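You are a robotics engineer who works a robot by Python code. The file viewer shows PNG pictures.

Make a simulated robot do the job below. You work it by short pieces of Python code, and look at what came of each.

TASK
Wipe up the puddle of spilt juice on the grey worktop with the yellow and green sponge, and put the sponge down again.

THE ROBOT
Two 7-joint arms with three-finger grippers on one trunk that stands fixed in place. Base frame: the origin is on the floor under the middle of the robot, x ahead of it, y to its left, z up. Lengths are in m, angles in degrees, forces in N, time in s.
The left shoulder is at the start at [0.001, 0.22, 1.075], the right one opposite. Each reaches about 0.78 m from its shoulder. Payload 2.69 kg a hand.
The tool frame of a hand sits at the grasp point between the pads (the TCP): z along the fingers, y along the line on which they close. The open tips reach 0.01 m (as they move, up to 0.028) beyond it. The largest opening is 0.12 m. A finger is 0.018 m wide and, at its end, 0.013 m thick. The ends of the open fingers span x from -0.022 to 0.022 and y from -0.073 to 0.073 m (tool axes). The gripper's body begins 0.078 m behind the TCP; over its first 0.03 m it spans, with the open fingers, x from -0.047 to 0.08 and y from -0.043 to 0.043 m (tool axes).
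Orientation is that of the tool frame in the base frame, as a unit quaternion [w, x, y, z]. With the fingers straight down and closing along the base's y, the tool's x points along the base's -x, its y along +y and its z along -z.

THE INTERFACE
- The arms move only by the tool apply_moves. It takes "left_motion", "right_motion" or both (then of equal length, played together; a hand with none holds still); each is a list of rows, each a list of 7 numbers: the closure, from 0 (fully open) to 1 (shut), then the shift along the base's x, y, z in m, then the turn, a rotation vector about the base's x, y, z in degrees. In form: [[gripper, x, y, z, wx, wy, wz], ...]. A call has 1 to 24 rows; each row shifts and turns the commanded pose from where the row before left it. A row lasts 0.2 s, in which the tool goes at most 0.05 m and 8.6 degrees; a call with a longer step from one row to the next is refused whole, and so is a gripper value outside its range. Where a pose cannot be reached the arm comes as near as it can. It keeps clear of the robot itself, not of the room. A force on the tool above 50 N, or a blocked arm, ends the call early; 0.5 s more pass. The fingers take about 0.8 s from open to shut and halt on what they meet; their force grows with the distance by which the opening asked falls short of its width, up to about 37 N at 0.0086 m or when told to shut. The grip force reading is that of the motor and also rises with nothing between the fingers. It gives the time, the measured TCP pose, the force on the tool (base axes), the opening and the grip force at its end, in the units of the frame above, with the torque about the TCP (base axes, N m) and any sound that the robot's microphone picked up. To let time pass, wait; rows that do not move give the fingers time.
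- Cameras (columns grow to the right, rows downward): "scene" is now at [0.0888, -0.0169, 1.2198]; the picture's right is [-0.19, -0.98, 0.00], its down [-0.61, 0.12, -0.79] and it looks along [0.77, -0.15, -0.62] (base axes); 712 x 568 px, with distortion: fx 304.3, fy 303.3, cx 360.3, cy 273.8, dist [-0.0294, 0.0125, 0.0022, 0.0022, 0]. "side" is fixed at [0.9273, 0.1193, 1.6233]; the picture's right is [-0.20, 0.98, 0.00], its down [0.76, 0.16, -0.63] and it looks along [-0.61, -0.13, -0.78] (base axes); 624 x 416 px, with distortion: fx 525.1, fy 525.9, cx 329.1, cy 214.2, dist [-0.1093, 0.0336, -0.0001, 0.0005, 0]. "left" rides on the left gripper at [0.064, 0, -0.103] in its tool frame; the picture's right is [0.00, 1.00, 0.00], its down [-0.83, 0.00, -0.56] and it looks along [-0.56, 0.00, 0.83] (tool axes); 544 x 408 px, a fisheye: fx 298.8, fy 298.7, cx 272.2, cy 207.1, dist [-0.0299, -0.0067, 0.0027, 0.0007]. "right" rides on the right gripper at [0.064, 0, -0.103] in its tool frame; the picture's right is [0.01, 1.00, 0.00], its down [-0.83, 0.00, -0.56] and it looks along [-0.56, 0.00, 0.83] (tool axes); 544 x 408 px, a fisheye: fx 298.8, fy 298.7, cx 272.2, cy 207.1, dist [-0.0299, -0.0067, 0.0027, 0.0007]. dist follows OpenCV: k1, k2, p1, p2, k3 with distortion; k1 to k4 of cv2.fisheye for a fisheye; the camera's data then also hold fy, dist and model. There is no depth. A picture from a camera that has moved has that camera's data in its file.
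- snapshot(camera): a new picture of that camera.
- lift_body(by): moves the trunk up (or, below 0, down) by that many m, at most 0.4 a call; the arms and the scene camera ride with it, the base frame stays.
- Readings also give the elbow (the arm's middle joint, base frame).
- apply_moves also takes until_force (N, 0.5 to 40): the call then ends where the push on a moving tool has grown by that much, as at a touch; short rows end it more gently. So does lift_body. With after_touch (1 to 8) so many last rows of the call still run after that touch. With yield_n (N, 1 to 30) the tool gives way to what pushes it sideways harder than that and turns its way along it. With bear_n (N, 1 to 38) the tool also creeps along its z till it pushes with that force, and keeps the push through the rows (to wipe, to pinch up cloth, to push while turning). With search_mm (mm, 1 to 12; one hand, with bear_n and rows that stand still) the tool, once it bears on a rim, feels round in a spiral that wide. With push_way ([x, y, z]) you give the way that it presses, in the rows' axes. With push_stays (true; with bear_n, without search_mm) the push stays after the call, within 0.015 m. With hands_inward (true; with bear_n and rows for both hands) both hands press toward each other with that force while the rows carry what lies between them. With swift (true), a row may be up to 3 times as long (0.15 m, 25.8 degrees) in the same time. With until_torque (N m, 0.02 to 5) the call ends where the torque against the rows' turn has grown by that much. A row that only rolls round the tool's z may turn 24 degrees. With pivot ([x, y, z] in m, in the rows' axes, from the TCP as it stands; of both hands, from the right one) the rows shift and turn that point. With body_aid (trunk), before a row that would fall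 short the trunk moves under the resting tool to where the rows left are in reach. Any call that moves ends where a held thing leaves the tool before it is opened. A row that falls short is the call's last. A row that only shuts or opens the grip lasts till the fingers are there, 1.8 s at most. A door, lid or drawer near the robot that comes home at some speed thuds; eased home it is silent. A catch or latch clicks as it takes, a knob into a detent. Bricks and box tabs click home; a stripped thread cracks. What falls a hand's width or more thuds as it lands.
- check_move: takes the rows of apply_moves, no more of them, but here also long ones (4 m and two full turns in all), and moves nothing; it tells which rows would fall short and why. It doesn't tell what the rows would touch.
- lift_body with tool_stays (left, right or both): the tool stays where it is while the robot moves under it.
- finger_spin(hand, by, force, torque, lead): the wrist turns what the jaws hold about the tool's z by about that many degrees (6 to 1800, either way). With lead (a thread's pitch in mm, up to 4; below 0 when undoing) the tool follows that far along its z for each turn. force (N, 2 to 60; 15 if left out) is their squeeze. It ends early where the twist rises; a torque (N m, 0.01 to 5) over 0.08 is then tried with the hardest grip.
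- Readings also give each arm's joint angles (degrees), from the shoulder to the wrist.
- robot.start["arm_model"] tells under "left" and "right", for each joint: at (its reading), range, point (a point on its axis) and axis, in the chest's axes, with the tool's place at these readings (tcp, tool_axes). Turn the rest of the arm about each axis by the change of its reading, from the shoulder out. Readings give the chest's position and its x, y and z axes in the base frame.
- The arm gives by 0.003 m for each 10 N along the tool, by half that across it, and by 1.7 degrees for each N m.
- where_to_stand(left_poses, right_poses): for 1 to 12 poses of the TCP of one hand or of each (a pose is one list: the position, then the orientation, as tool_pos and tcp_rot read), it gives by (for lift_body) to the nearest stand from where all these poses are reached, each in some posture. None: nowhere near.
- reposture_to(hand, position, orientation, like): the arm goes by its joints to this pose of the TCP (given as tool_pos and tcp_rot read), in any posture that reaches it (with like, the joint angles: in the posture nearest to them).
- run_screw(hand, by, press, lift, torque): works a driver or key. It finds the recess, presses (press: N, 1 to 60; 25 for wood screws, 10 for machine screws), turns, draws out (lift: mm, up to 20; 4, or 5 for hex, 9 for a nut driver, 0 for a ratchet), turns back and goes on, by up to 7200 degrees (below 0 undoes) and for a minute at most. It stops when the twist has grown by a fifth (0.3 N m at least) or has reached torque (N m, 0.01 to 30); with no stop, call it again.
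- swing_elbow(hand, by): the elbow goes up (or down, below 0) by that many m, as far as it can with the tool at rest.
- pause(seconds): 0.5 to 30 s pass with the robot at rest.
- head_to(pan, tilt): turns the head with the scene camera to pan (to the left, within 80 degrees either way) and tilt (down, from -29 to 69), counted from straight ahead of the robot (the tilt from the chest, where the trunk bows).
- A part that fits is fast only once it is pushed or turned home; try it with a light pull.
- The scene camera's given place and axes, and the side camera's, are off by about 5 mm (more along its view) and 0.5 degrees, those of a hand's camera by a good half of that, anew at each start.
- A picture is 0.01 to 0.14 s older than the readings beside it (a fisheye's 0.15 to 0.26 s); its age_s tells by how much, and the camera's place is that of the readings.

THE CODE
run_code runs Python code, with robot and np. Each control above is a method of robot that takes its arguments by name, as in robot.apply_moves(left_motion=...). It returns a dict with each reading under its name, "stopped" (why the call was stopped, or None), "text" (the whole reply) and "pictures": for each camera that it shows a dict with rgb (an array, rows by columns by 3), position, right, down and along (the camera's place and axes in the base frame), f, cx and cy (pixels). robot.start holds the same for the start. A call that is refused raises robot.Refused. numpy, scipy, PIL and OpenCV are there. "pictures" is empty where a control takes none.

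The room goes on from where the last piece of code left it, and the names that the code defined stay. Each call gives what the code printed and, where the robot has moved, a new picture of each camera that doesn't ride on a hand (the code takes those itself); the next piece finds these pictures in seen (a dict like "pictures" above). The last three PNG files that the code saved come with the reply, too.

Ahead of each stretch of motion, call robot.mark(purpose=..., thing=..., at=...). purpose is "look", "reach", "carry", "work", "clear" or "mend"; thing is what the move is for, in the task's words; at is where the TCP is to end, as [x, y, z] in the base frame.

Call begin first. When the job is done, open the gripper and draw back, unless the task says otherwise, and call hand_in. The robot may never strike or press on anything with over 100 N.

Request:
begin()

```text
The code runs in /workdir/runs/start0.
time: 0.0
left_tool_pos: [0.3659, 0.177, 1.1314]
left_tcp_rot: [0.0, -0.001, 1.0, 0.0]
left_wrist_force: [0.1, -0.6, -0.1]
left_torque: [-0.01, 0.0, 0.02]
left_finger_gap: 0.1201
left_gripper_force: 0.1
left_joint angles: [164.0, 21.0, 38.7, 82.5, -30.1, -90.8, 32.2]
left_elbow: [0.1261, 0.3071, 1.3237]
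right_tool_pos: [0.3841, -0.1329, 1.0961]
right_tcp_rot: [0.0, 0.0, 1.0, 0.0]
right_wrist_force: [1.3, 0.2, -0.2]
right_torque: [0.01, -0.05, 0.0]
right_finger_gap: 0.1199
right_gripper_force: 0.2
right_joint angles: [151.8, 21.4, 53.6, 81.8, -40.0, -90.4, 43.6]
right_elbow: [0.1759, -0.3065, 1.2943]
trunk travel left (down, up): [-0.438, 0.0]
chest position: [-0.0178, -0.0, 1.078]
chest axes: [[0.9924, 0.0004, -0.1234], [-0.0004, 1.0, 0.0], [0.1234, 0.0001, 0.9924]]
head pan, tilt: [-10.9, 38.2]
at 0 s; pictures: scene, side
```

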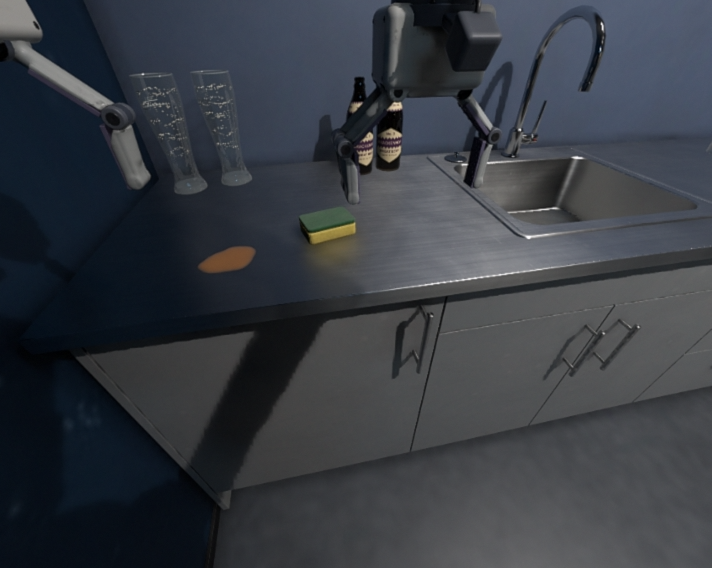

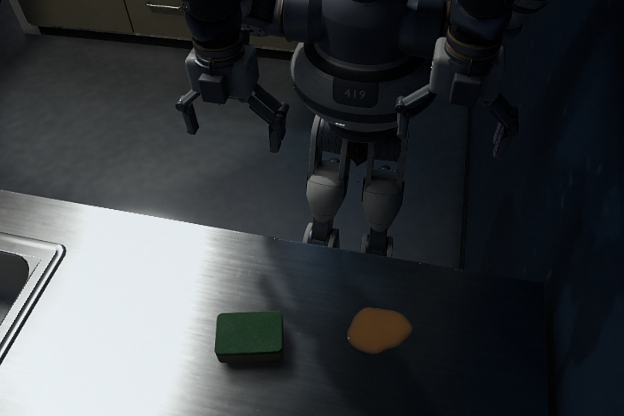

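```python
import cv2
from PIL import Image
print(robot.start.keys())
for k,p in robot.start['pictures'].items():
    print(k,{a:b for a,b in p.items() if a!='rgb'})
P0=robot.start['pictures']
def crop(p,x0,y0,x1,y1,s,name,gamma=1.0):
    a=p['rgb'][y0:y1,x0:x1].astype(np.float32)/255
    a=(a**gamma*255).astype(np.uint8)
    Image.fromarray(cv2.resize(a,None,fx=s,fy=s,interpolation=cv2.INTER_CUBIC)).save(name)
crop(P0['scene'],180,180,380,300,6,'a.png',0.7)
crop(P0['side'],200,280,430,390,5,'b.png',0.6)
r=robot.snapshot(camera='left'); print(r.keys())
pl=r['pictures']['left']; pr=robot.snapshot(camera='right')['pictures']['right']
print({a:b for a,b in pl.items() if a!='rgb'})
Image.fromarray(np.hstack([pl['rgb'],pr['rgb']])).save('c.png')
print(robot.start['arm_model'])
```

```text
dict_keys(['stopped', 'text', 'time', 'left_tool_pos', 'left_tcp_rot', 'left_wrist_force', 'left_torque', 'left_finger_gap', 'left_gripper_force', 'left_joint angles', 'left_elbow', 'right_tool_pos', 'right_tcp_rot', 'right_wrist_force', 'right_torque', 'right_finger_gap', 'right_gripper_force', 'right_joint angles', 'right_elbow', 'trunk travel left (down, up)', 'chest position', 'chest axes', 'head pan, tilt', 'pictures', 'arm_model'])
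scene {'position': array([ 0.0888, -0.0169,  1.2198]), 'right': array([-0.1895, -0.9819,  0.    ]), 'down': array([-0.6073,  0.1172, -0.7858]), 'along': array([ 0.7715, -0.1489, -0.6185]), 'f': 304.3, 'cx': 360.3, 'cy': 273.8, 'fy': 303.3, 'dist': array([-0.0294,  0.0125,  0.0022,  0.0022,  0.    ]), 'model': 'radial', 'age_s': 0.107}
right {'position': array([ 0.3174, -0.1317,  1.2009]), 'right': array([-5.e-03,  1.e+00, -2.e-04]), 'down': array([0.8306, 0.0043, 0.5569]), 'along': array([ 0.5569,  0.0025, -0.8306]), 'f': 298.8, 'cx': 272.2, 'cy': 207.1, 'fy': 298.7, 'dist': array([-0.0299, -0.0067,  0.0027,  0.0007]), 'model': 'fisheye', 'age_s': 0.191}
left {'position': array([0.3026, 0.1785, 1.2345]), 'right': array([0.002, 1.   , 0.   ]), 'down': array([ 0.8316, -0.0016,  0.5555]), 'along': array([ 0.5555, -0.0011, -0.8316]), 'f': 298.8, 'cx': 272.2, 'cy': 207.1, 'fy': 298.7, 'dist': array([-0.0299, -0.0067,  0.0027,  0.0007]), 'model': 'fisheye', 'age_s': 0.253}
side {'position': array([0.9273, 0.1193, 1.6233]), 'right': array([-0.2009,  0.9796,  0.    ]), 'down': array([ 0.7637,  0.1566, -0.6263]), 'along': array([-0.6135, -0.1258, -0.7796]), 'f': 525.1, 'cx': 329.1, 'cy': 214.2, 'fy': 525.9, 'dist': array([-1.093e-01,  3.360e-02, -1.000e-04,  5.000e-04,  0.000e+00]), 'model': 'radial', 'age_s': 0.093}
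dict_keys(['stopped', 'text', 'taken', 'pictures'])
{'position': array([0.3026, 0.1785, 1.2345]), 'right': array([0.002, 1.   , 0.   ]), 'down': array([ 0.8316, -0.0016,  0.5555]), 'along': array([ 0.5555, -0.0011, -0.8316]), 'f': 298.8, 'cx': 272.2, 'cy': 207.1, 'fy': 298.7, 'dist': array([-0.0299, -0.0067,  0.0027,  0.0007]), 'model': 'fisheye', 'age_s': 0.253}
{'left': {'at': [164.05, 20.99, 38.69, 82.46, -30.15, -90.76, 32.17], 'range': [[-66.0, 170.0], [-23.0, 147.0], [-147.0, 147.0], [2.0, 144.0], [-164.0, 164.0], [-115.0, 115.0], [-172.0, 172.0]], 'point': [[0.02, 0.1542, 0.0], [0.02, 0.2202, 0.0], [0.0424, 0.2515, 0.0784], [0.1177, 0.308, 0.2614], [0.1941, 0.2745, 0.2968], [0.3474, 0.1773, 0.3185], [0.3542, 0.1773, 0.2639]], 'axis': [[0.0, -1.0, 0.0], [-0.9615, 0.0, 0.2749], [-0.2567, -0.3581, -0.8977], [0.5242, 0.7288, -0.4406], [-0.8387, 0.5316, -0.1185], [-0.5275, -0.847, -0.0659], [-0.1242, 0.0001, 0.9923]], 'slides': [False, False, False, False, False, False, False], 'tcp': [0.3747, 0.1773, 0.0998], 'tool_axes': [[-0.9923, -0.001, -0.1242], [-0.0009, 1.0, -0.0002], [0.1242, -0.0001, -0.9923]]}, 'right': {'at': [151.82, 21.36, 53.63, 81.75, -39.96, -90.36, 43.61], 'range': [[-66.0, 170.0], [-23.0, 147.0], [-147.0, 147.0], [2.0, 144.0], [-164.0, 164.0], [-115.0, 115.0], [-172.0, 172.0]], 'point': [[0.02, -0.1542, 0.0], [0.02, -0.2202, 0.0], [0.0584, -0.2521, 0.0717], [0.1668, -0.3051, 0.2384], [0.2381, -0.259, 0.2698], [0.3693, -0.1329, 0.2875], [0.3762, -0.1329, 0.2329]], 'axis': [[0.0, -1.0, 0.0], [0.8815, 0.0, -0.4722], [0.4398, -0.3643, 0.8209], [-0.6078, 0.5523, 0.5707], [0.7175, 0.6899, 0.0965], [0.6844, -0.7239, 0.0863], [0.1249, -0.0002, -0.9922]], 'slides': [False, False, False, False, False, False, False], 'tcp': [0.3968, -0.1329, 0.0688], 'tool_axes':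 [[-0.9922, -0.0003, -0.1249], [-0.0002, 1.0, -0.0002], [0.1249, -0.0002, -0.9922]]}}
at 0 s; pictures: a.png, b.png, c.png
```

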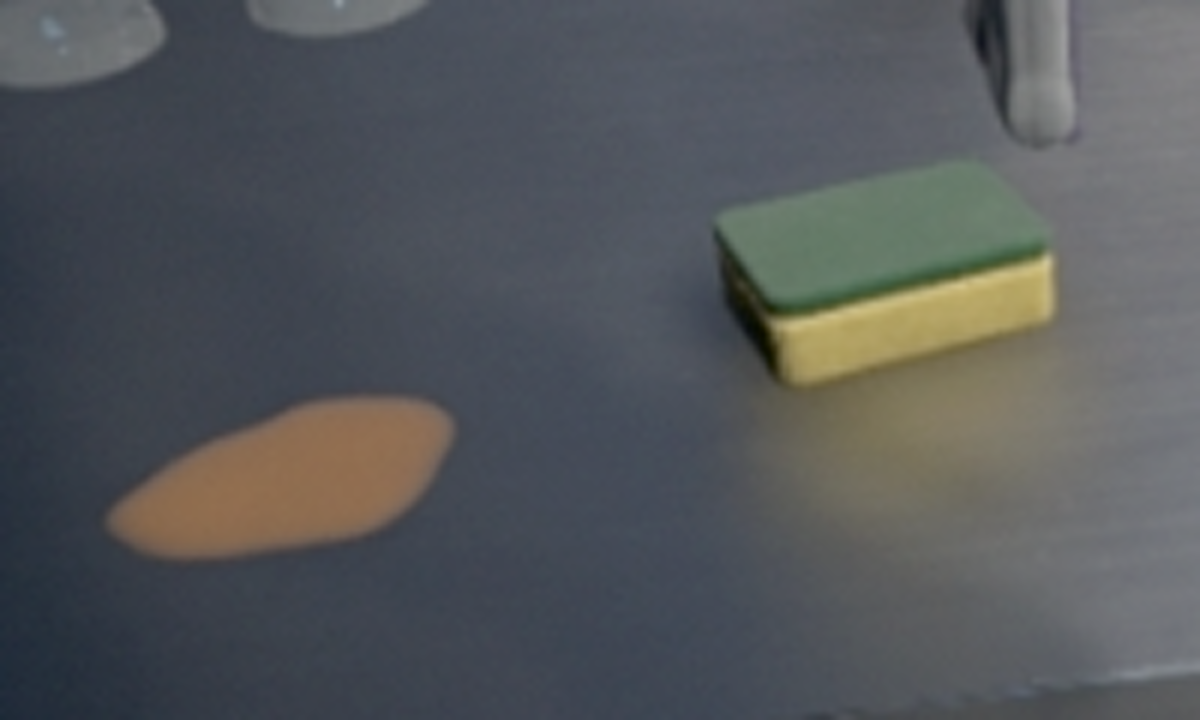

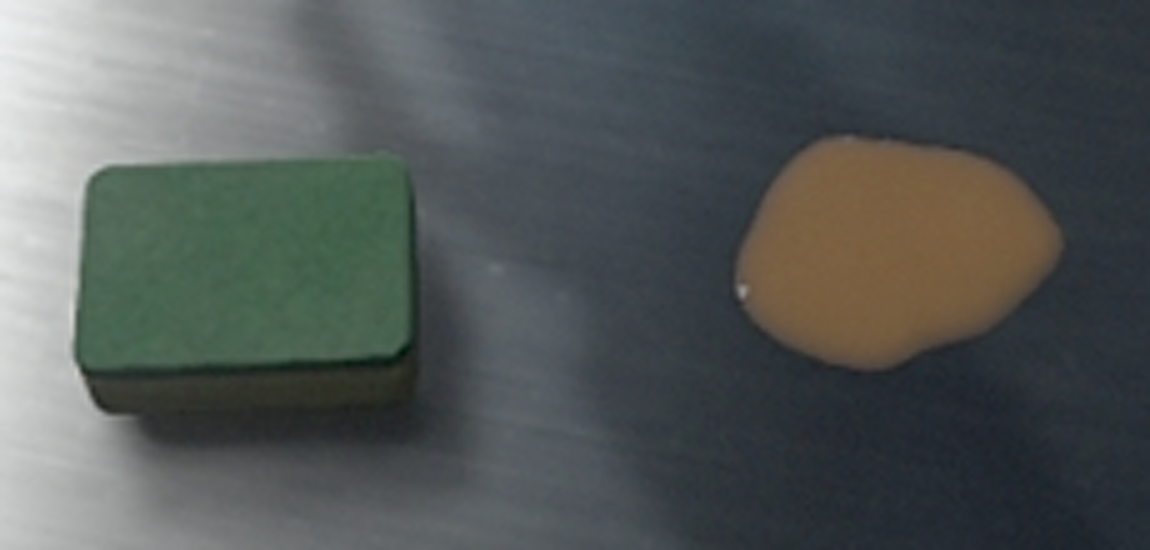

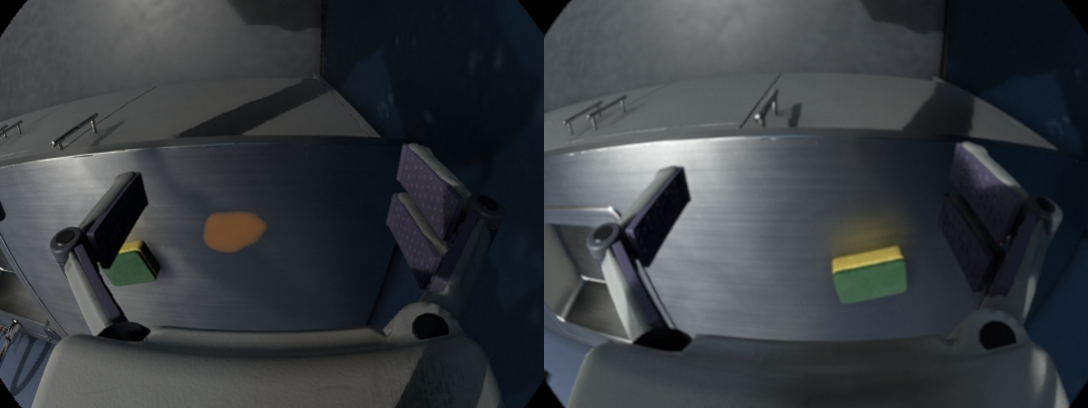

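```python
def ray(p,u,v):
    K=np.array([[p['f'],0,p['cx']],[0,p['fy'],p['cy']],[0,0,1.]])
    pt=np.array([[[u,v]]],float)
    if p['model']=='fisheye': n=cv2.fisheye.undistortPoints(pt,K,np.array(p['dist'],float).reshape(4,1))[0,0]
    else: n=cv2.undistortPoints(pt,K,np.array(p['dist'],float))[0,0]
    d=n[0]*p['right']+n[1]*p['down']+p['along']
    return np.array(p['position']),d/np.linalg.norm(d)
def tri(rs):
    A=np.zeros((3,3));b=np.zeros(3)
    for o,d in rs:
        M=np.eye(3)-np.outer(d,d);A+=M;b+=M@o
    x=np.linalg.solve(A,b)
    return x,[round(float(np.linalg.norm(np.cross(x-o,d))),4) for o,d in rs]
def onz(p,u,v,z):
    o,d=ray(p,u,v);return o+d*(z-o[2])/d[2]
def proj(p,X):
    X=np.atleast_2d(X)-p['position']
    c=np.stack([X@p['right'],X@p['down'],X@p['along']],1)
    K=np.array([[p['f'],0,p['cx']],[0,p['fy'],p['cy']],[0,0,1.]])
    if p['model']=='fisheye': return cv2.fisheye.projectPoints(c.reshape(-1,1,3),np.zeros(3),np.zeros(3),K,np.array(p['dist'],float))[0].reshape(-1,2)
    return cv2.projectPoints(c,np.zeros(3),np.zeros(3),K,np.array(p['dist'],float))[0].reshape(-1,2)
def sc(u,v): return (180+(u+.5)/6-.5,180+(v+.5)/6-.5)
def sd(u,v): return (200+(u+.5)/5-.5,280+(v+.5)/5-.5)
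np.set_printoptions(precision=4,suppress=True)
pairs={'farL':((708,215),(414,352)),'farR':((972,153),(72,367)),'nearR':((1056,238),(87,167)),'nearL':((770,308),(409,152)),
'pudL':((105,522),(1063,242))}
for k,(a,b) in pairs.items():
    print(k,tri([ray(P0['scene'],*sc(*a)),ray(P0['side'],*sd(*b))]))
def pmask(p):
    a=p['rgb'].astype(int)
    return ((a[...,0]-a[...,2]>25)&(a[...,0]>a[...,1]*1.2)).astype(np.uint8)
rs=[];cont={}
for k,p in [('scene',P0['scene']),('side',P0['side']),('left',pl)]:
    m=pmask(p);cs,_=cv2.findContours(m,cv2.RETR_EXTERNAL,cv2.CHAIN_APPROX_NONE)
    c=max(cs,key=cv2.contourArea);M=cv2.moments(c);u,v=M['m10']/M['m00'],M['m01']/M['m00'];print(k,u,v,M['m00']);rs.append(ray(p,u,v));cont[k]=(p,c[:,0])
print(tri(rs),tri(rs[:2]),tri(rs[1:]),tri(rs[::2]))
crop(pr,270,230,380,320,8,'a.png',0.8)
crop(pl,90,195,280,300,6,'b.png',0.7)
crop(P0['scene'],0,0,480,380,3,'c.png',0.6)
```

```text
farL (array([ 0.6409, -0.0017,  0.943 ]), [0.0037, 0.0037])
farR (array([ 0.6665, -0.0926,  0.9451]), [0.0038, 0.0038])
nearR (array([ 0.6052, -0.1103,  0.9422]), [0.0031, 0.0031])
nearL (array([ 0.5798, -0.0188,  0.9411]), [0.0042, 0.0042])
pudL (array([0.5513, 0.1751, 0.9081]), [0.0057, 0.0057])
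scene 228.11957364341083 259.5544573643411 860.0
side 377.5310067114094 329.25476510067114 1862.5
left 232.14978258858358 230.4338051623647 1801.5
(array([0.5623, 0.1237, 0.9072]), [0.0071, 0.0054, 0.0025]) (array([0.5637, 0.1249, 0.9078]), [0.0061, 0.0061]) (array([0.5634, 0.12  , 0.9034]), [0.0011, 0.0011]) (array([0.5495, 0.1252, 0.9186]), [0.002, 0.002])
at 0 s; pictures: a.png, b.png, c.png
```

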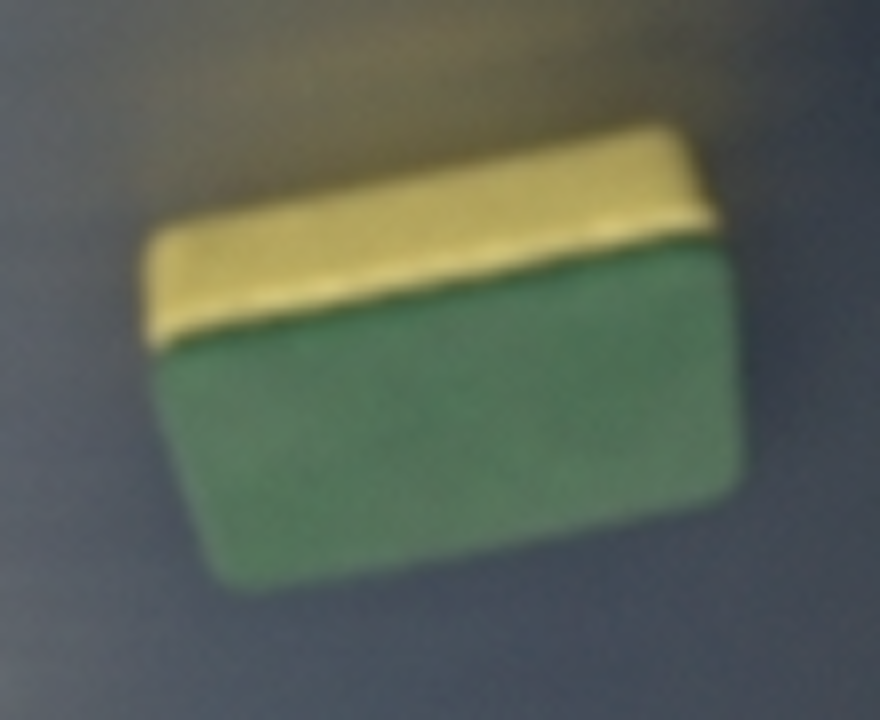

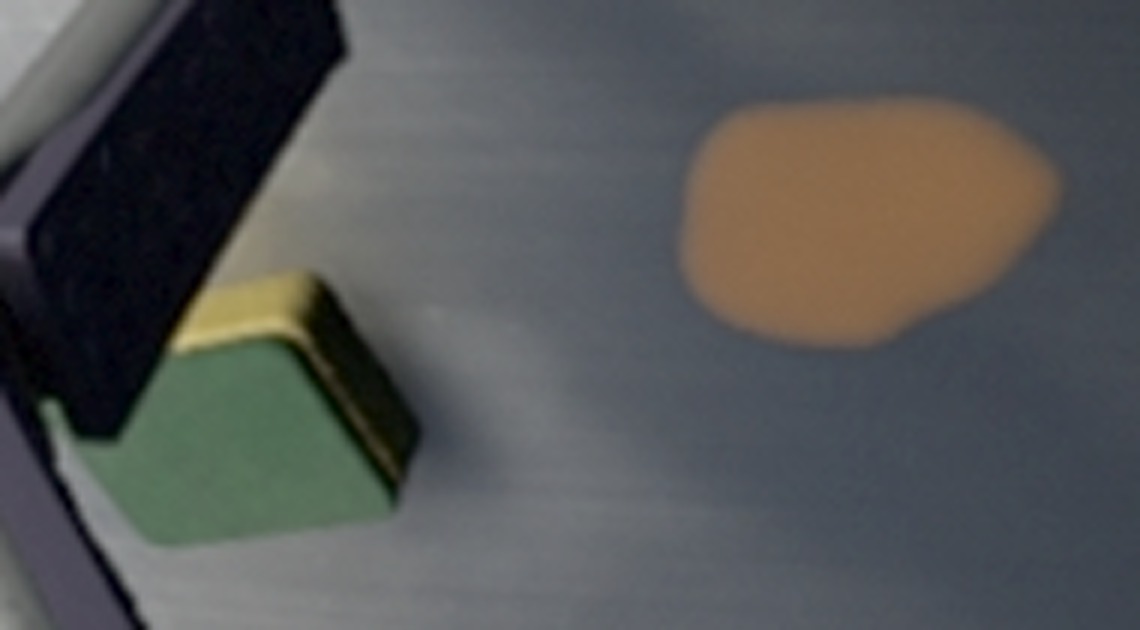

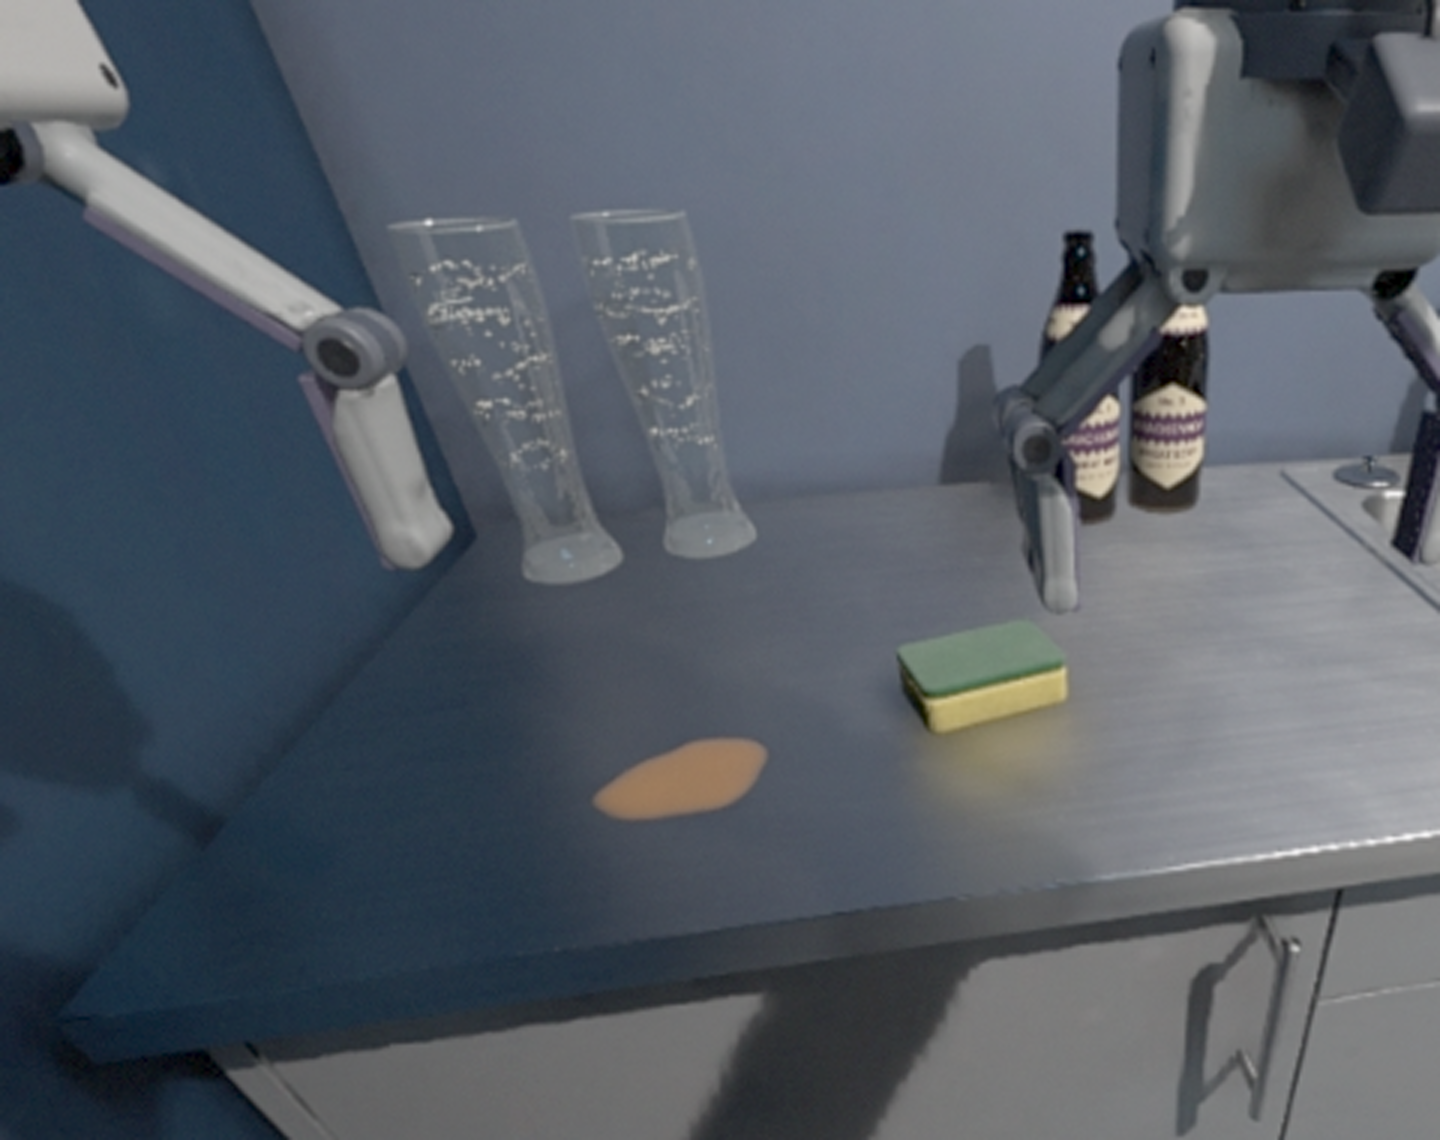

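```python
from scipy.spatial.transform import Rotation as R
for k,(p,c) in cont.items():
    W=np.array([onz(p,u,v,0.906) for u,v in c]);print(k,W.min(0),W.max(0))
for n,uv in dict(g1=(190,186),g2=(236,178),b1=(361,169),b2=(388,166),cornerFL=(21,339),cornerBL=(158,178),edge=(440,283)).items(): print(n,onz(P0['scene'],*uv,0.908))
print(onz(P0['side'],548,283,0.906),onz(P0['side'],0,190,0.906))
R0=R.from_quat([0,1,0,0])
def ori(yaw,tilt=0,tdir=0):
    # tilt: fingers lean out toward azimuth tdir
    ax=np.array([np.sin(np.radians(tdir)),-np.cos(np.radians(tdir)),0])
    return R.from_rotvec(ax*np.radians(tilt))*R.from_euler('z',yaw,degrees=True)*R0
def q(r):
    x=r.as_quat();return [float(x[3]),float(x[0]),float(x[1]),float(x[2])]
for hand in ['left','right']:
  for yaw in [15.7,-74.3,105.7]:
    for tilt in [0,15,30]:
        poses=[[0.623,-0.056,0.93]+q(ori(yaw,tilt,15.7)),[0.623,-0.056,0.99]+q(ori(yaw,tilt,15.7)),[0.56,0.2,0.93]+q(ori(yaw,tilt,15.7)),[0.6,0.12,0.93]+q(ori(yaw,tilt,15.7))]
        r=robot.where_to_stand(**{hand+'_poses':poses})
        print(hand,yaw,tilt,r['text'])
```

```text
scene [0.5335 0.0893 0.906 ] [0.6069 0.1786 0.906 ]
side [0.5303 0.0775 0.906 ] [0.601  0.1657 0.906 ]
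left [0.5299 0.0792 0.906 ] [0.6008 0.1667 0.906 ]
g1 [0.9409 0.2849 0.908 ]
g2 [0.9752 0.1695 0.908 ]
b1 [ 0.9753 -0.1899  0.908 ]
b2 [ 0.9859 -0.2758  0.908 ]
cornerFL [0.4274 0.3776 0.908 ]
cornerBL [1.0248 0.3919 0.908 ]
edge [ 0.4304 -0.2123  0.908 ]
[0.4312 0.3783 0.906 ] [ 0.4309 -0.6214  0.906 ]
left 15.7 0 by: None
left 15.7 15 by: None
left 15.7 30 by: None
left -74.3 0 by: None
left -74.3 15 by: None
left -74.3 30 by: None
left 105.7 0 by: None
left 105.7 15 by: None
left 105.7 30 by: None
right 15.7 0 by: None
right 15.7 15 by: None
right 15.7 30 by: None
right -74.3 0 by: None
right -74.3 15 by: None
right -74.3 30 by: None
right 105.7 0 by: None
right 105.7 15 by: None
right 105.7 30 by: None
at 0 s; pictures: scene, side
```

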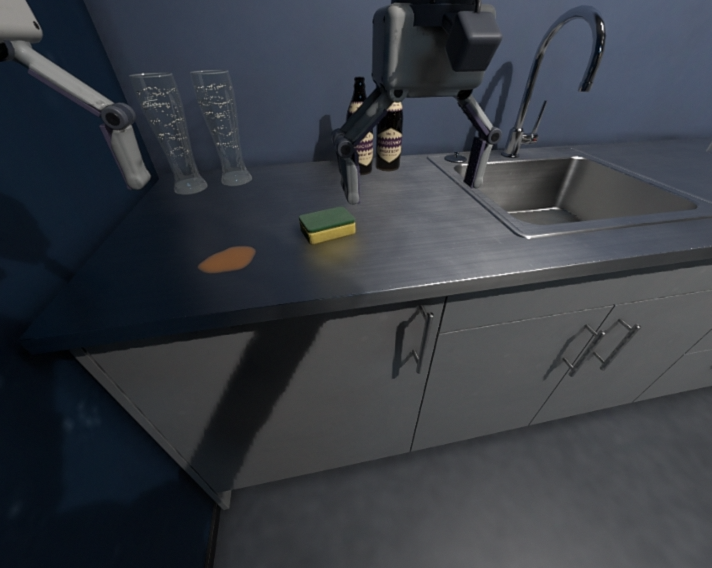

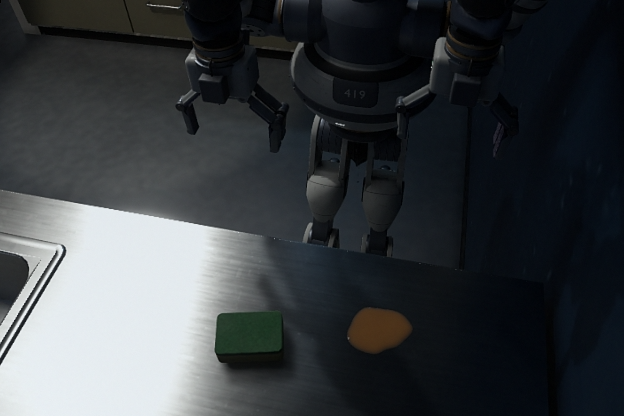

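```python
print(q(R0), robot.where_to_stand(left_poses=[[0.4,0.17,1.0]+q(R0)])['text'])
pts={'sp':[0.623,-0.056,0.93],'pud':[0.565,0.122,0.93],'pudL':[0.56,0.18,0.93]}
for hand in ['left','right']:
  for tilt in [0,15,30,40,50,60]:
    out=[]
    for n,p in pts.items():
        r=robot.where_to_stand(**{hand+'_poses':[p+q(ori(15.7,tilt,15.7))]})
        out.append((n,r['text']))
    print(hand,tilt,out)
```

```text
[0.0, 0.0, 1.0, 0.0] by: 0.0
left 0 [('sp', 'by: None'), ('pud', 'by: None'), ('pudL', 'by: None')]
left 15 [('sp', 'by: None'), ('pud', 'by: -0.1'), ('pudL', 'by: -0.1')]
left 30 [('sp', 'by: None'), ('pud', 'by: -0.1'), ('pudL', 'by: -0.1')]
left 40 [('sp', 'by: None'), ('pud', 'by: 0.0'), ('pudL', 'by: 0.0')]
left 50 [('sp', 'by: None'), ('pud', 'by: -0.1'), ('pudL', 'by: 0.0')]
left 60 [('sp', 'by: None'), ('pud', 'by: 0.0'), ('pudL', 'by: 0.0')]
right 0 [('sp', 'by: None'), ('pud', 'by: None'), ('pudL', 'by: None')]
right 15 [('sp', 'by: None'), ('pud', 'by: None'), ('pudL', 'by: None')]
right 30 [('sp', 'by: -0.1'), ('pud', 'by: None'), ('pudL', 'by: None')]
right 40 [('sp', 'by: -0.1'), ('pud', 'by: -0.1'), ('pudL', 'by: None')]
right 50 [('sp', 'by: -0.1'), ('pud', 'by: -0.1'), ('pudL', 'by: None')]
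right 60 [('sp', 'by: 0.0'), ('pud', 'by: -0.1'), ('pudL', 'by: -0.3')]
at 0 s; pictures: scene, side
```

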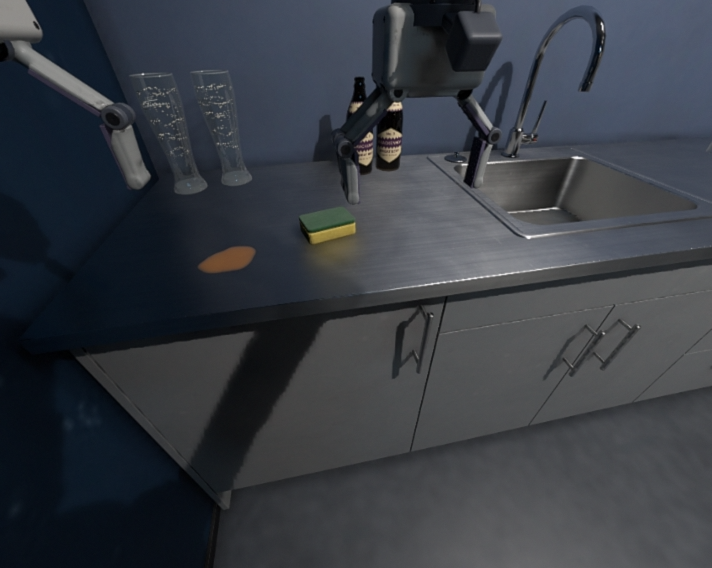

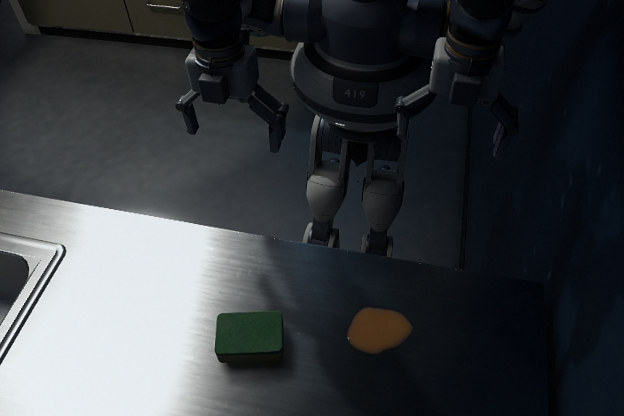

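```python
import time
for tilt in [20,25,30,35,40,45,50]:
    t=time.time()
    out=[]
    for n,p,yaw in [('sp',[0.615,-0.058,0.937],15.7),('spUp',[0.60,-0.062,0.98],15.7),('pud',[0.56,0.118,0.937],32),('far',[0.58,0.11,0.937],32),('L',[0.55,0.17,0.937],35),('LL',[0.55,0.2,0.937],38)]:
        r=robot.where_to_stand(right_poses=[p+q(ori(yaw,tilt,yaw))])
        out.append((n,r['text']))
    print(tilt,out,round(time.time()-t,1))
```

```text
20 [('sp', 'by: None'), ('spUp', 'by: None'), ('pud', 'by: None'), ('far', 'by: None'), ('L', 'by: None'), ('LL', 'by: None')] 0.7
25 [('sp', 'by: -0.1'), ('spUp', 'by: -0.1'), ('pud', 'by: None'), ('far', 'by: None'), ('L', 'by: None'), ('LL', 'by: None')] 0.7
30 [('sp', 'by: -0.1'), ('spUp', 'by: -0.1'), ('pud', 'by: -0.1'), ('far', 'by: None'), ('L', 'by: None'), ('LL', 'by: None')] 0.6
35 [('sp', 'by: -0.1'), ('spUp', 'by: -0.1'), ('pud', 'by: -0.1'), ('far', 'by: -0.1'), ('L', 'by: None'), ('LL', 'by: None')] 0.7
40 [('sp', 'by: -0.1'), ('spUp', 'by: -0.1'), ('pud', 'by: -0.1'), ('far', 'by: -0.1'), ('L', 'by: 0.0'), ('LL', 'by: None')] 0.6
45 [('sp', 'by: -0.1'), ('spUp', 'by: -0.1'), ('pud', 'by: -0.1'), ('far', 'by: -0.1'), ('L', 'by: 0.0'), ('LL', 'by: None')] 0.6
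50 [('sp', 'by: -0.1'), ('spUp', 'by: 0.0'), ('pud', 'by: -0.1'), ('far', 'by: -0.1'), ('L', 'by: 0.0'), ('LL', 'by: 0.0')] 0.6
at 0 s; pictures: scene, side
```

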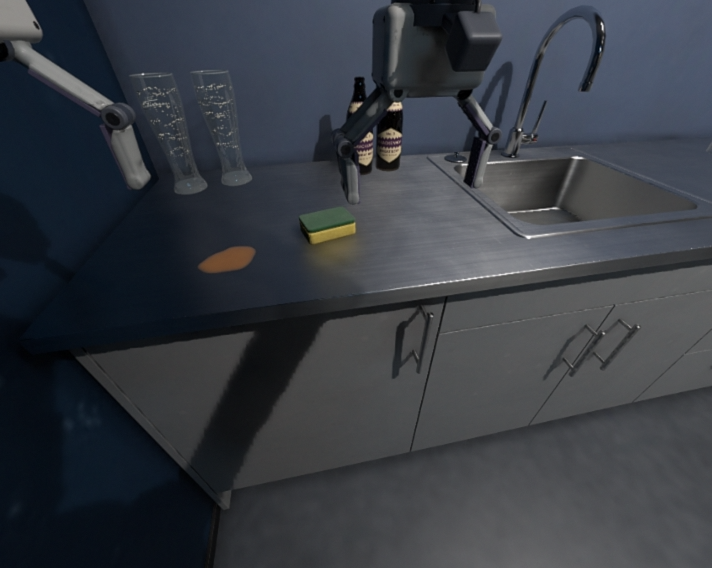

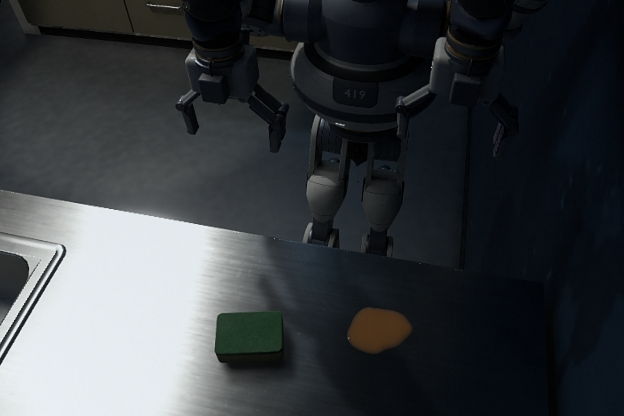

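```python
print('wall',onz(P0['side'],468,130,0),onz(P0['side'],462,265,0),onz(P0['scene'],212,560,0))
S=robot.start
def rot_of(s,h='right'):
    w=s[h+'_tcp_rot'];return R.from_quat([w[1],w[2],w[3],w[0]])
def longrows(s,wps,h='right',g=0):
    p=np.array(s[h+'_tool_pos']);r=rot_of(s,h);rows=[]
    for P,Q in wps:
        P=np.array(P);rows.append([g]+list(P-p)+list((Q*r.inv()).as_rotvec(degrees=True)));p,r=P,Q
    return [[float(x) for x in row] for row in rows]
for tilt in [35,40,45]:
    w=[([0.585,-0.066,0.99],ori(15.7,tilt,15.7)),([0.613,-0.058,0.937],ori(15.7,tilt,15.7)),([0.605,-0.058,0.97],ori(15.7,tilt,15.7)),([0.59,0.05,0.937],ori(28,tilt,28)),([0.575,0.11,0.937],ori(32,tilt,32)),([0.56,0.15,0.937],ori(35,tilt,35)),([0.54,0.19,0.937],ori(38,tilt,38))]
    print(tilt,robot.check_move(right_motion=longrows(S,w))['text'])
```

```text
wall [-0.9649  0.3839  0.    ] [-0.2128  0.3883  0.    ] [0.343  0.3853 0.    ]
35 every row is in reach
40 every row is in reach
45 every row is in reach
at 0 s; pictures: scene, side
```

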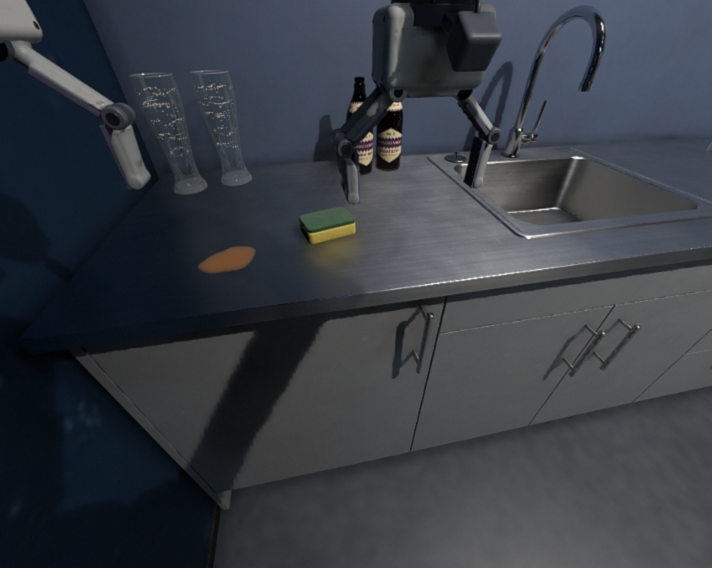

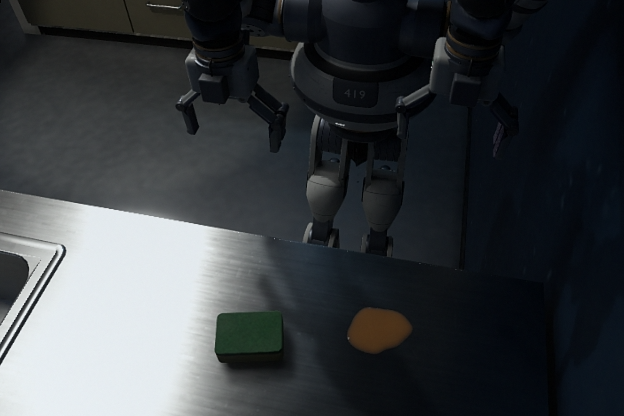

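```python
for tilt in [0,10,15,20,25,30]:
    w=[([0.585,-0.066,0.99],ori(15.7,tilt,15.7)),([0.613,-0.058,0.937],ori(15.7,tilt,15.7)),([0.605,-0.058,0.97],ori(15.7,tilt,15.7)),([0.59,0.05,0.937],ori(28,tilt,28)),([0.575,0.11,0.937],ori(32,tilt,32)),([0.56,0.15,0.937],ori(35,tilt,35)),([0.54,0.19,0.937],ori(38,tilt,38))]
    print(tilt,robot.check_move(right_motion=longrows(S,w))['text'])
am=S['arm_model']['right'];pt=np.array(am['point'])
print(np.linalg.norm(pt[3]-pt[1]),np.linalg.norm(pt[5]-pt[3]),np.linalg.norm(np.array(am['tcp'])-pt[5]))
for tilt in [30,35,40]:
    w=[([0.585,-0.066,0.99],ori(15.7,tilt,15.7)),([0.54,0.11,0.937],ori(32,tilt,32))]
    for k in range(1,12): w.append((np.array([0.54,0.11,0.937])+0.01*k*np.array([.848,.53,0]),ori(32,tilt,32)))
    print(tilt,robot.check_move(right_motion=longrows(S,w))['text'])
```

```text
0 right hand would fall short: row 1, 2, 3, 4, 5, 6, 7 (row 1: the arm is stretched; short by 0.073 m and 5.0 degrees; no clear posture reaches the last pose from here; with body_aid the robot looks for a place from which the rows are in reach)
10 right hand would fall short: row 1, 2, 3, 4, 5, 6, 7 (row 1: the arm is stretched; short by 0.028 m and 2.0 degrees; no clear posture reaches the last pose from here; with body_aid the robot looks for a place from which the rows are in reach)
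15 right hand would fall short: row 2, 3, 4, 5, 6, 7 (row 2: the arm is stretched; short by 0.048 m and 0.0 degrees; no clear posture reaches the last pose from here; it does with the tool turned by [18.0, -24.0, 0.0] degrees about the base axes; with body_aid the robot looks for a place from which the rows are in reach)
20 right hand would fall short: row 4, 5, 6, 7 (row 4: the arm is stretched; short by 0.056 m and 6.0 degrees; no clear posture reaches the last pose from here; it does with the tool turned by [18.0, -24.0, 0.0] degrees about the base axes; with body_aid the robot looks for a place from which the rows are in reach)
25 right hand would fall short: row 5, 6, 7 (row 5: joint 2 at its end (1 is at the shoulder); short by 0.028 m and 2.0 degrees; no clear posture reaches the last pose from here; with body_aid the robot looks for a place from which the rows are in reach)
30 right hand would fall short: row 7 (row 7: joint 2 at its end (1 is at the shoulder); short by 0.046 m and 3.0 degrees; no clear posture reaches the last pose from here; it does with the tool turned by [9.0, -12.0, 0.0] degrees about the base axes; with body_aid the robot looks for a place from which the rows are in reach)
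0.2925624890514845 0.2703144465247834 0.22042218581621947
30 right hand would fall short: row 7, 8, 9, 10, 11, 12, 13 (row 7: joint 2 at its end (1 is at the shoulder); short by 0.012 m and 0.0 degrees; no clear posture reaches the last pose from here; with body_aid the robot looks for a place from which the rows are in reach)
35 right hand would fall short: row 8, 9, 10, 11, 12, 13 (row 8: joint 2 at its end (1 is at the shoulder); short by 0.005 m and 0.0 degrees; no clear posture reaches the last pose from here; with body_aid the robot looks for a place from which the rows are in reach)
40 right hand would fall short: row 10, 11, 12, 13 (row 10: joint 2 at its end (1 is at the shoulder); short by 0.009 m and 0.0 degrees; no clear posture reaches the last pose from here; with body_aid the robot looks for a place from which the rows are in reach)
at 0 s; pictures: scene, side
```

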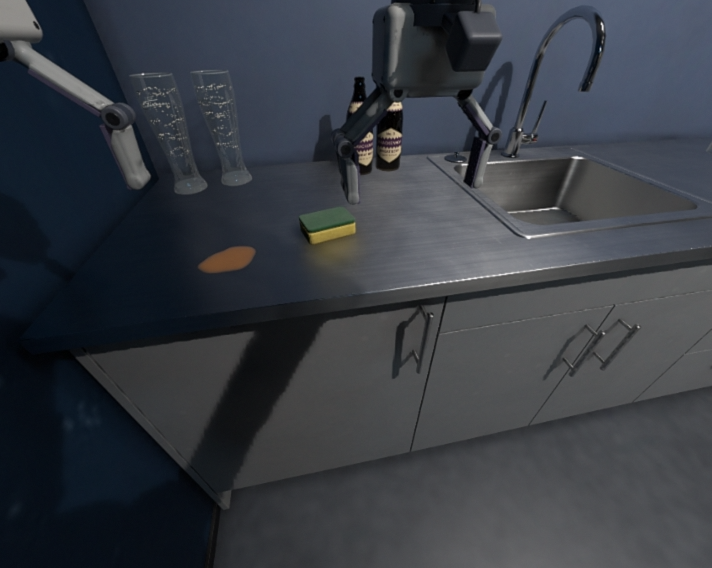

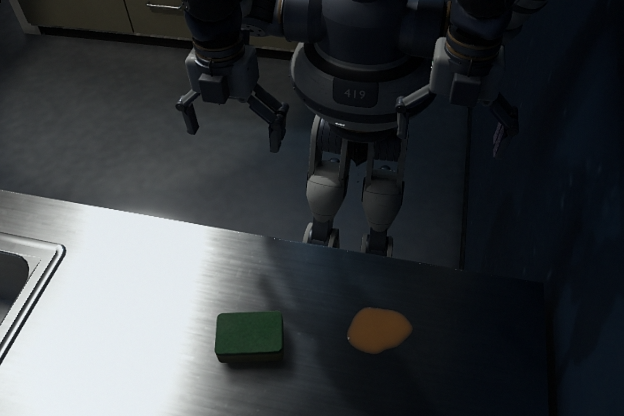

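```python
def rc(u,v): return (270+(u+.5)/8-.5,230+(v+.5)/8-.5)
rp={'farL':(750,495),'farR':(222,603)}
for k,uv in rp.items():
    a,b=pairs[k];print(k,tri([ray(P0['scene'],*sc(*a)),ray(P0['side'],*sd(*b)),ray(pr,*rc(*uv))]),tri([ray(P0['side'],*sd(*b)),ray(pr,*rc(*uv))]),onz(pr,*rc(*uv),0.94))
TILT=37
def O(yaw): return ori(yaw,TILT,yaw)
from scipy.spatial.transform import Slerp
def ease(n):
    t=np.arange(1,n+1)/n;return 0.35*t+0.65*(0.5-0.5*np.cos(np.pi*t))
def bez(ctrl,s):
    c=[np.array(x,float) for x in ctrl]
    while len(c)>1: c=[a*(1-s)+b*s for a,b in zip(c,c[1:])]
    return c[0]
def path(s,ctrl,Q,n,h='right'):
    sl=Slerp([0,1],R.concatenate([rot_of(s,h),Q]))
    return [(bez([s[h+'_tool_pos']]+ctrl,e),sl(min(e,1))) for e in ease(n)]
def lim(rows):
    a=np.array(rows);return np.linalg.norm(a[:,1:4],axis=1).max(),np.linalg.norm(a[:,4:],axis=1).max()
pre=[0.590,-0.066,0.995]
rows=longrows(S,path(S,[[0.53,-0.085,1.085],pre],O(15.7),9))
print(lim(rows));ck=robot.check_move(right_motion=rows)['text'];print(ck)
if ck.startswith('every'):
    robot.mark(purpose='reach',thing='yellow and green sponge',at=[0.619,-0.057,0.94])
    s=robot.apply_moves(right_motion=rows);print(s['text'])
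    pr1=robot.snapshot(camera='right')['pictures']['right']
    crop(pr1,0,0,544,408,2.5,'a.png',0.8)
```

```text
farL (array([ 0.6389, -0.0017,  0.9407]), [0.0043, 0.0044, 0.0033]) (array([ 0.638 , -0.0037,  0.9382]), [0.0029, 0.0029]) [ 0.6347 -0.0019  0.94  ]
farR (array([ 0.6645, -0.0935,  0.9417]), [0.0054, 0.0041, 0.0042]) (array([ 0.6632, -0.0963,  0.9385]), [0.0024, 0.0024]) [ 0.6599 -0.0943  0.94  ]
(np.float64(0.03703331452948284), np.float64(6.0833951685119905))
every row is in reach
time: 2.3
left_tool_pos: [0.366, 0.1771, 1.1316]
left_tcp_rot: [0.001, -0.001, 1.0, 0.0]
left_wrist_force: [0.5, -0.5, -0.4]
left_torque: [-0.01, -0.02, -0.04]
left_finger_gap: 0.1201
left_gripper_force: 0.0
left_joint angles: [164.2, 21.0, 38.7, 82.5, -30.1, -90.8, 32.2]
left_elbow: [0.1261, 0.3071, 1.3237]
right_tool_pos: [0.5893, -0.0668, 0.9958]
right_tcp_rot: [0.314, -0.13, 0.939, 0.043]
right_wrist_force: [0.0, -0.8, 0.7]
right_torque: [-0.02, -0.02, 0.02]
right_finger_gap: 0.1199
right_gripper_force: 0.1
right_joint angles: [132.4, 11.9, 47.8, 72.7, -68.0, -42.2, 37.7]
right_elbow: [0.2502, -0.2602, 1.2257]
right joints allow a turn about the tool's z of: [190.0, -210.0]
trunk travel left (down, up): [-0.438, 0.0]
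chest position: [-0.0173, 0.0001, 1.0778]
chest axes: [[0.9922, 0.0, -0.1247], [0.0, 1.0, -0.0001], [0.1247, 0.0001, 0.9922]]
head pan, tilt: [-10.9, 38.2]
at 2 s; pictures: scene, side, a.png
```

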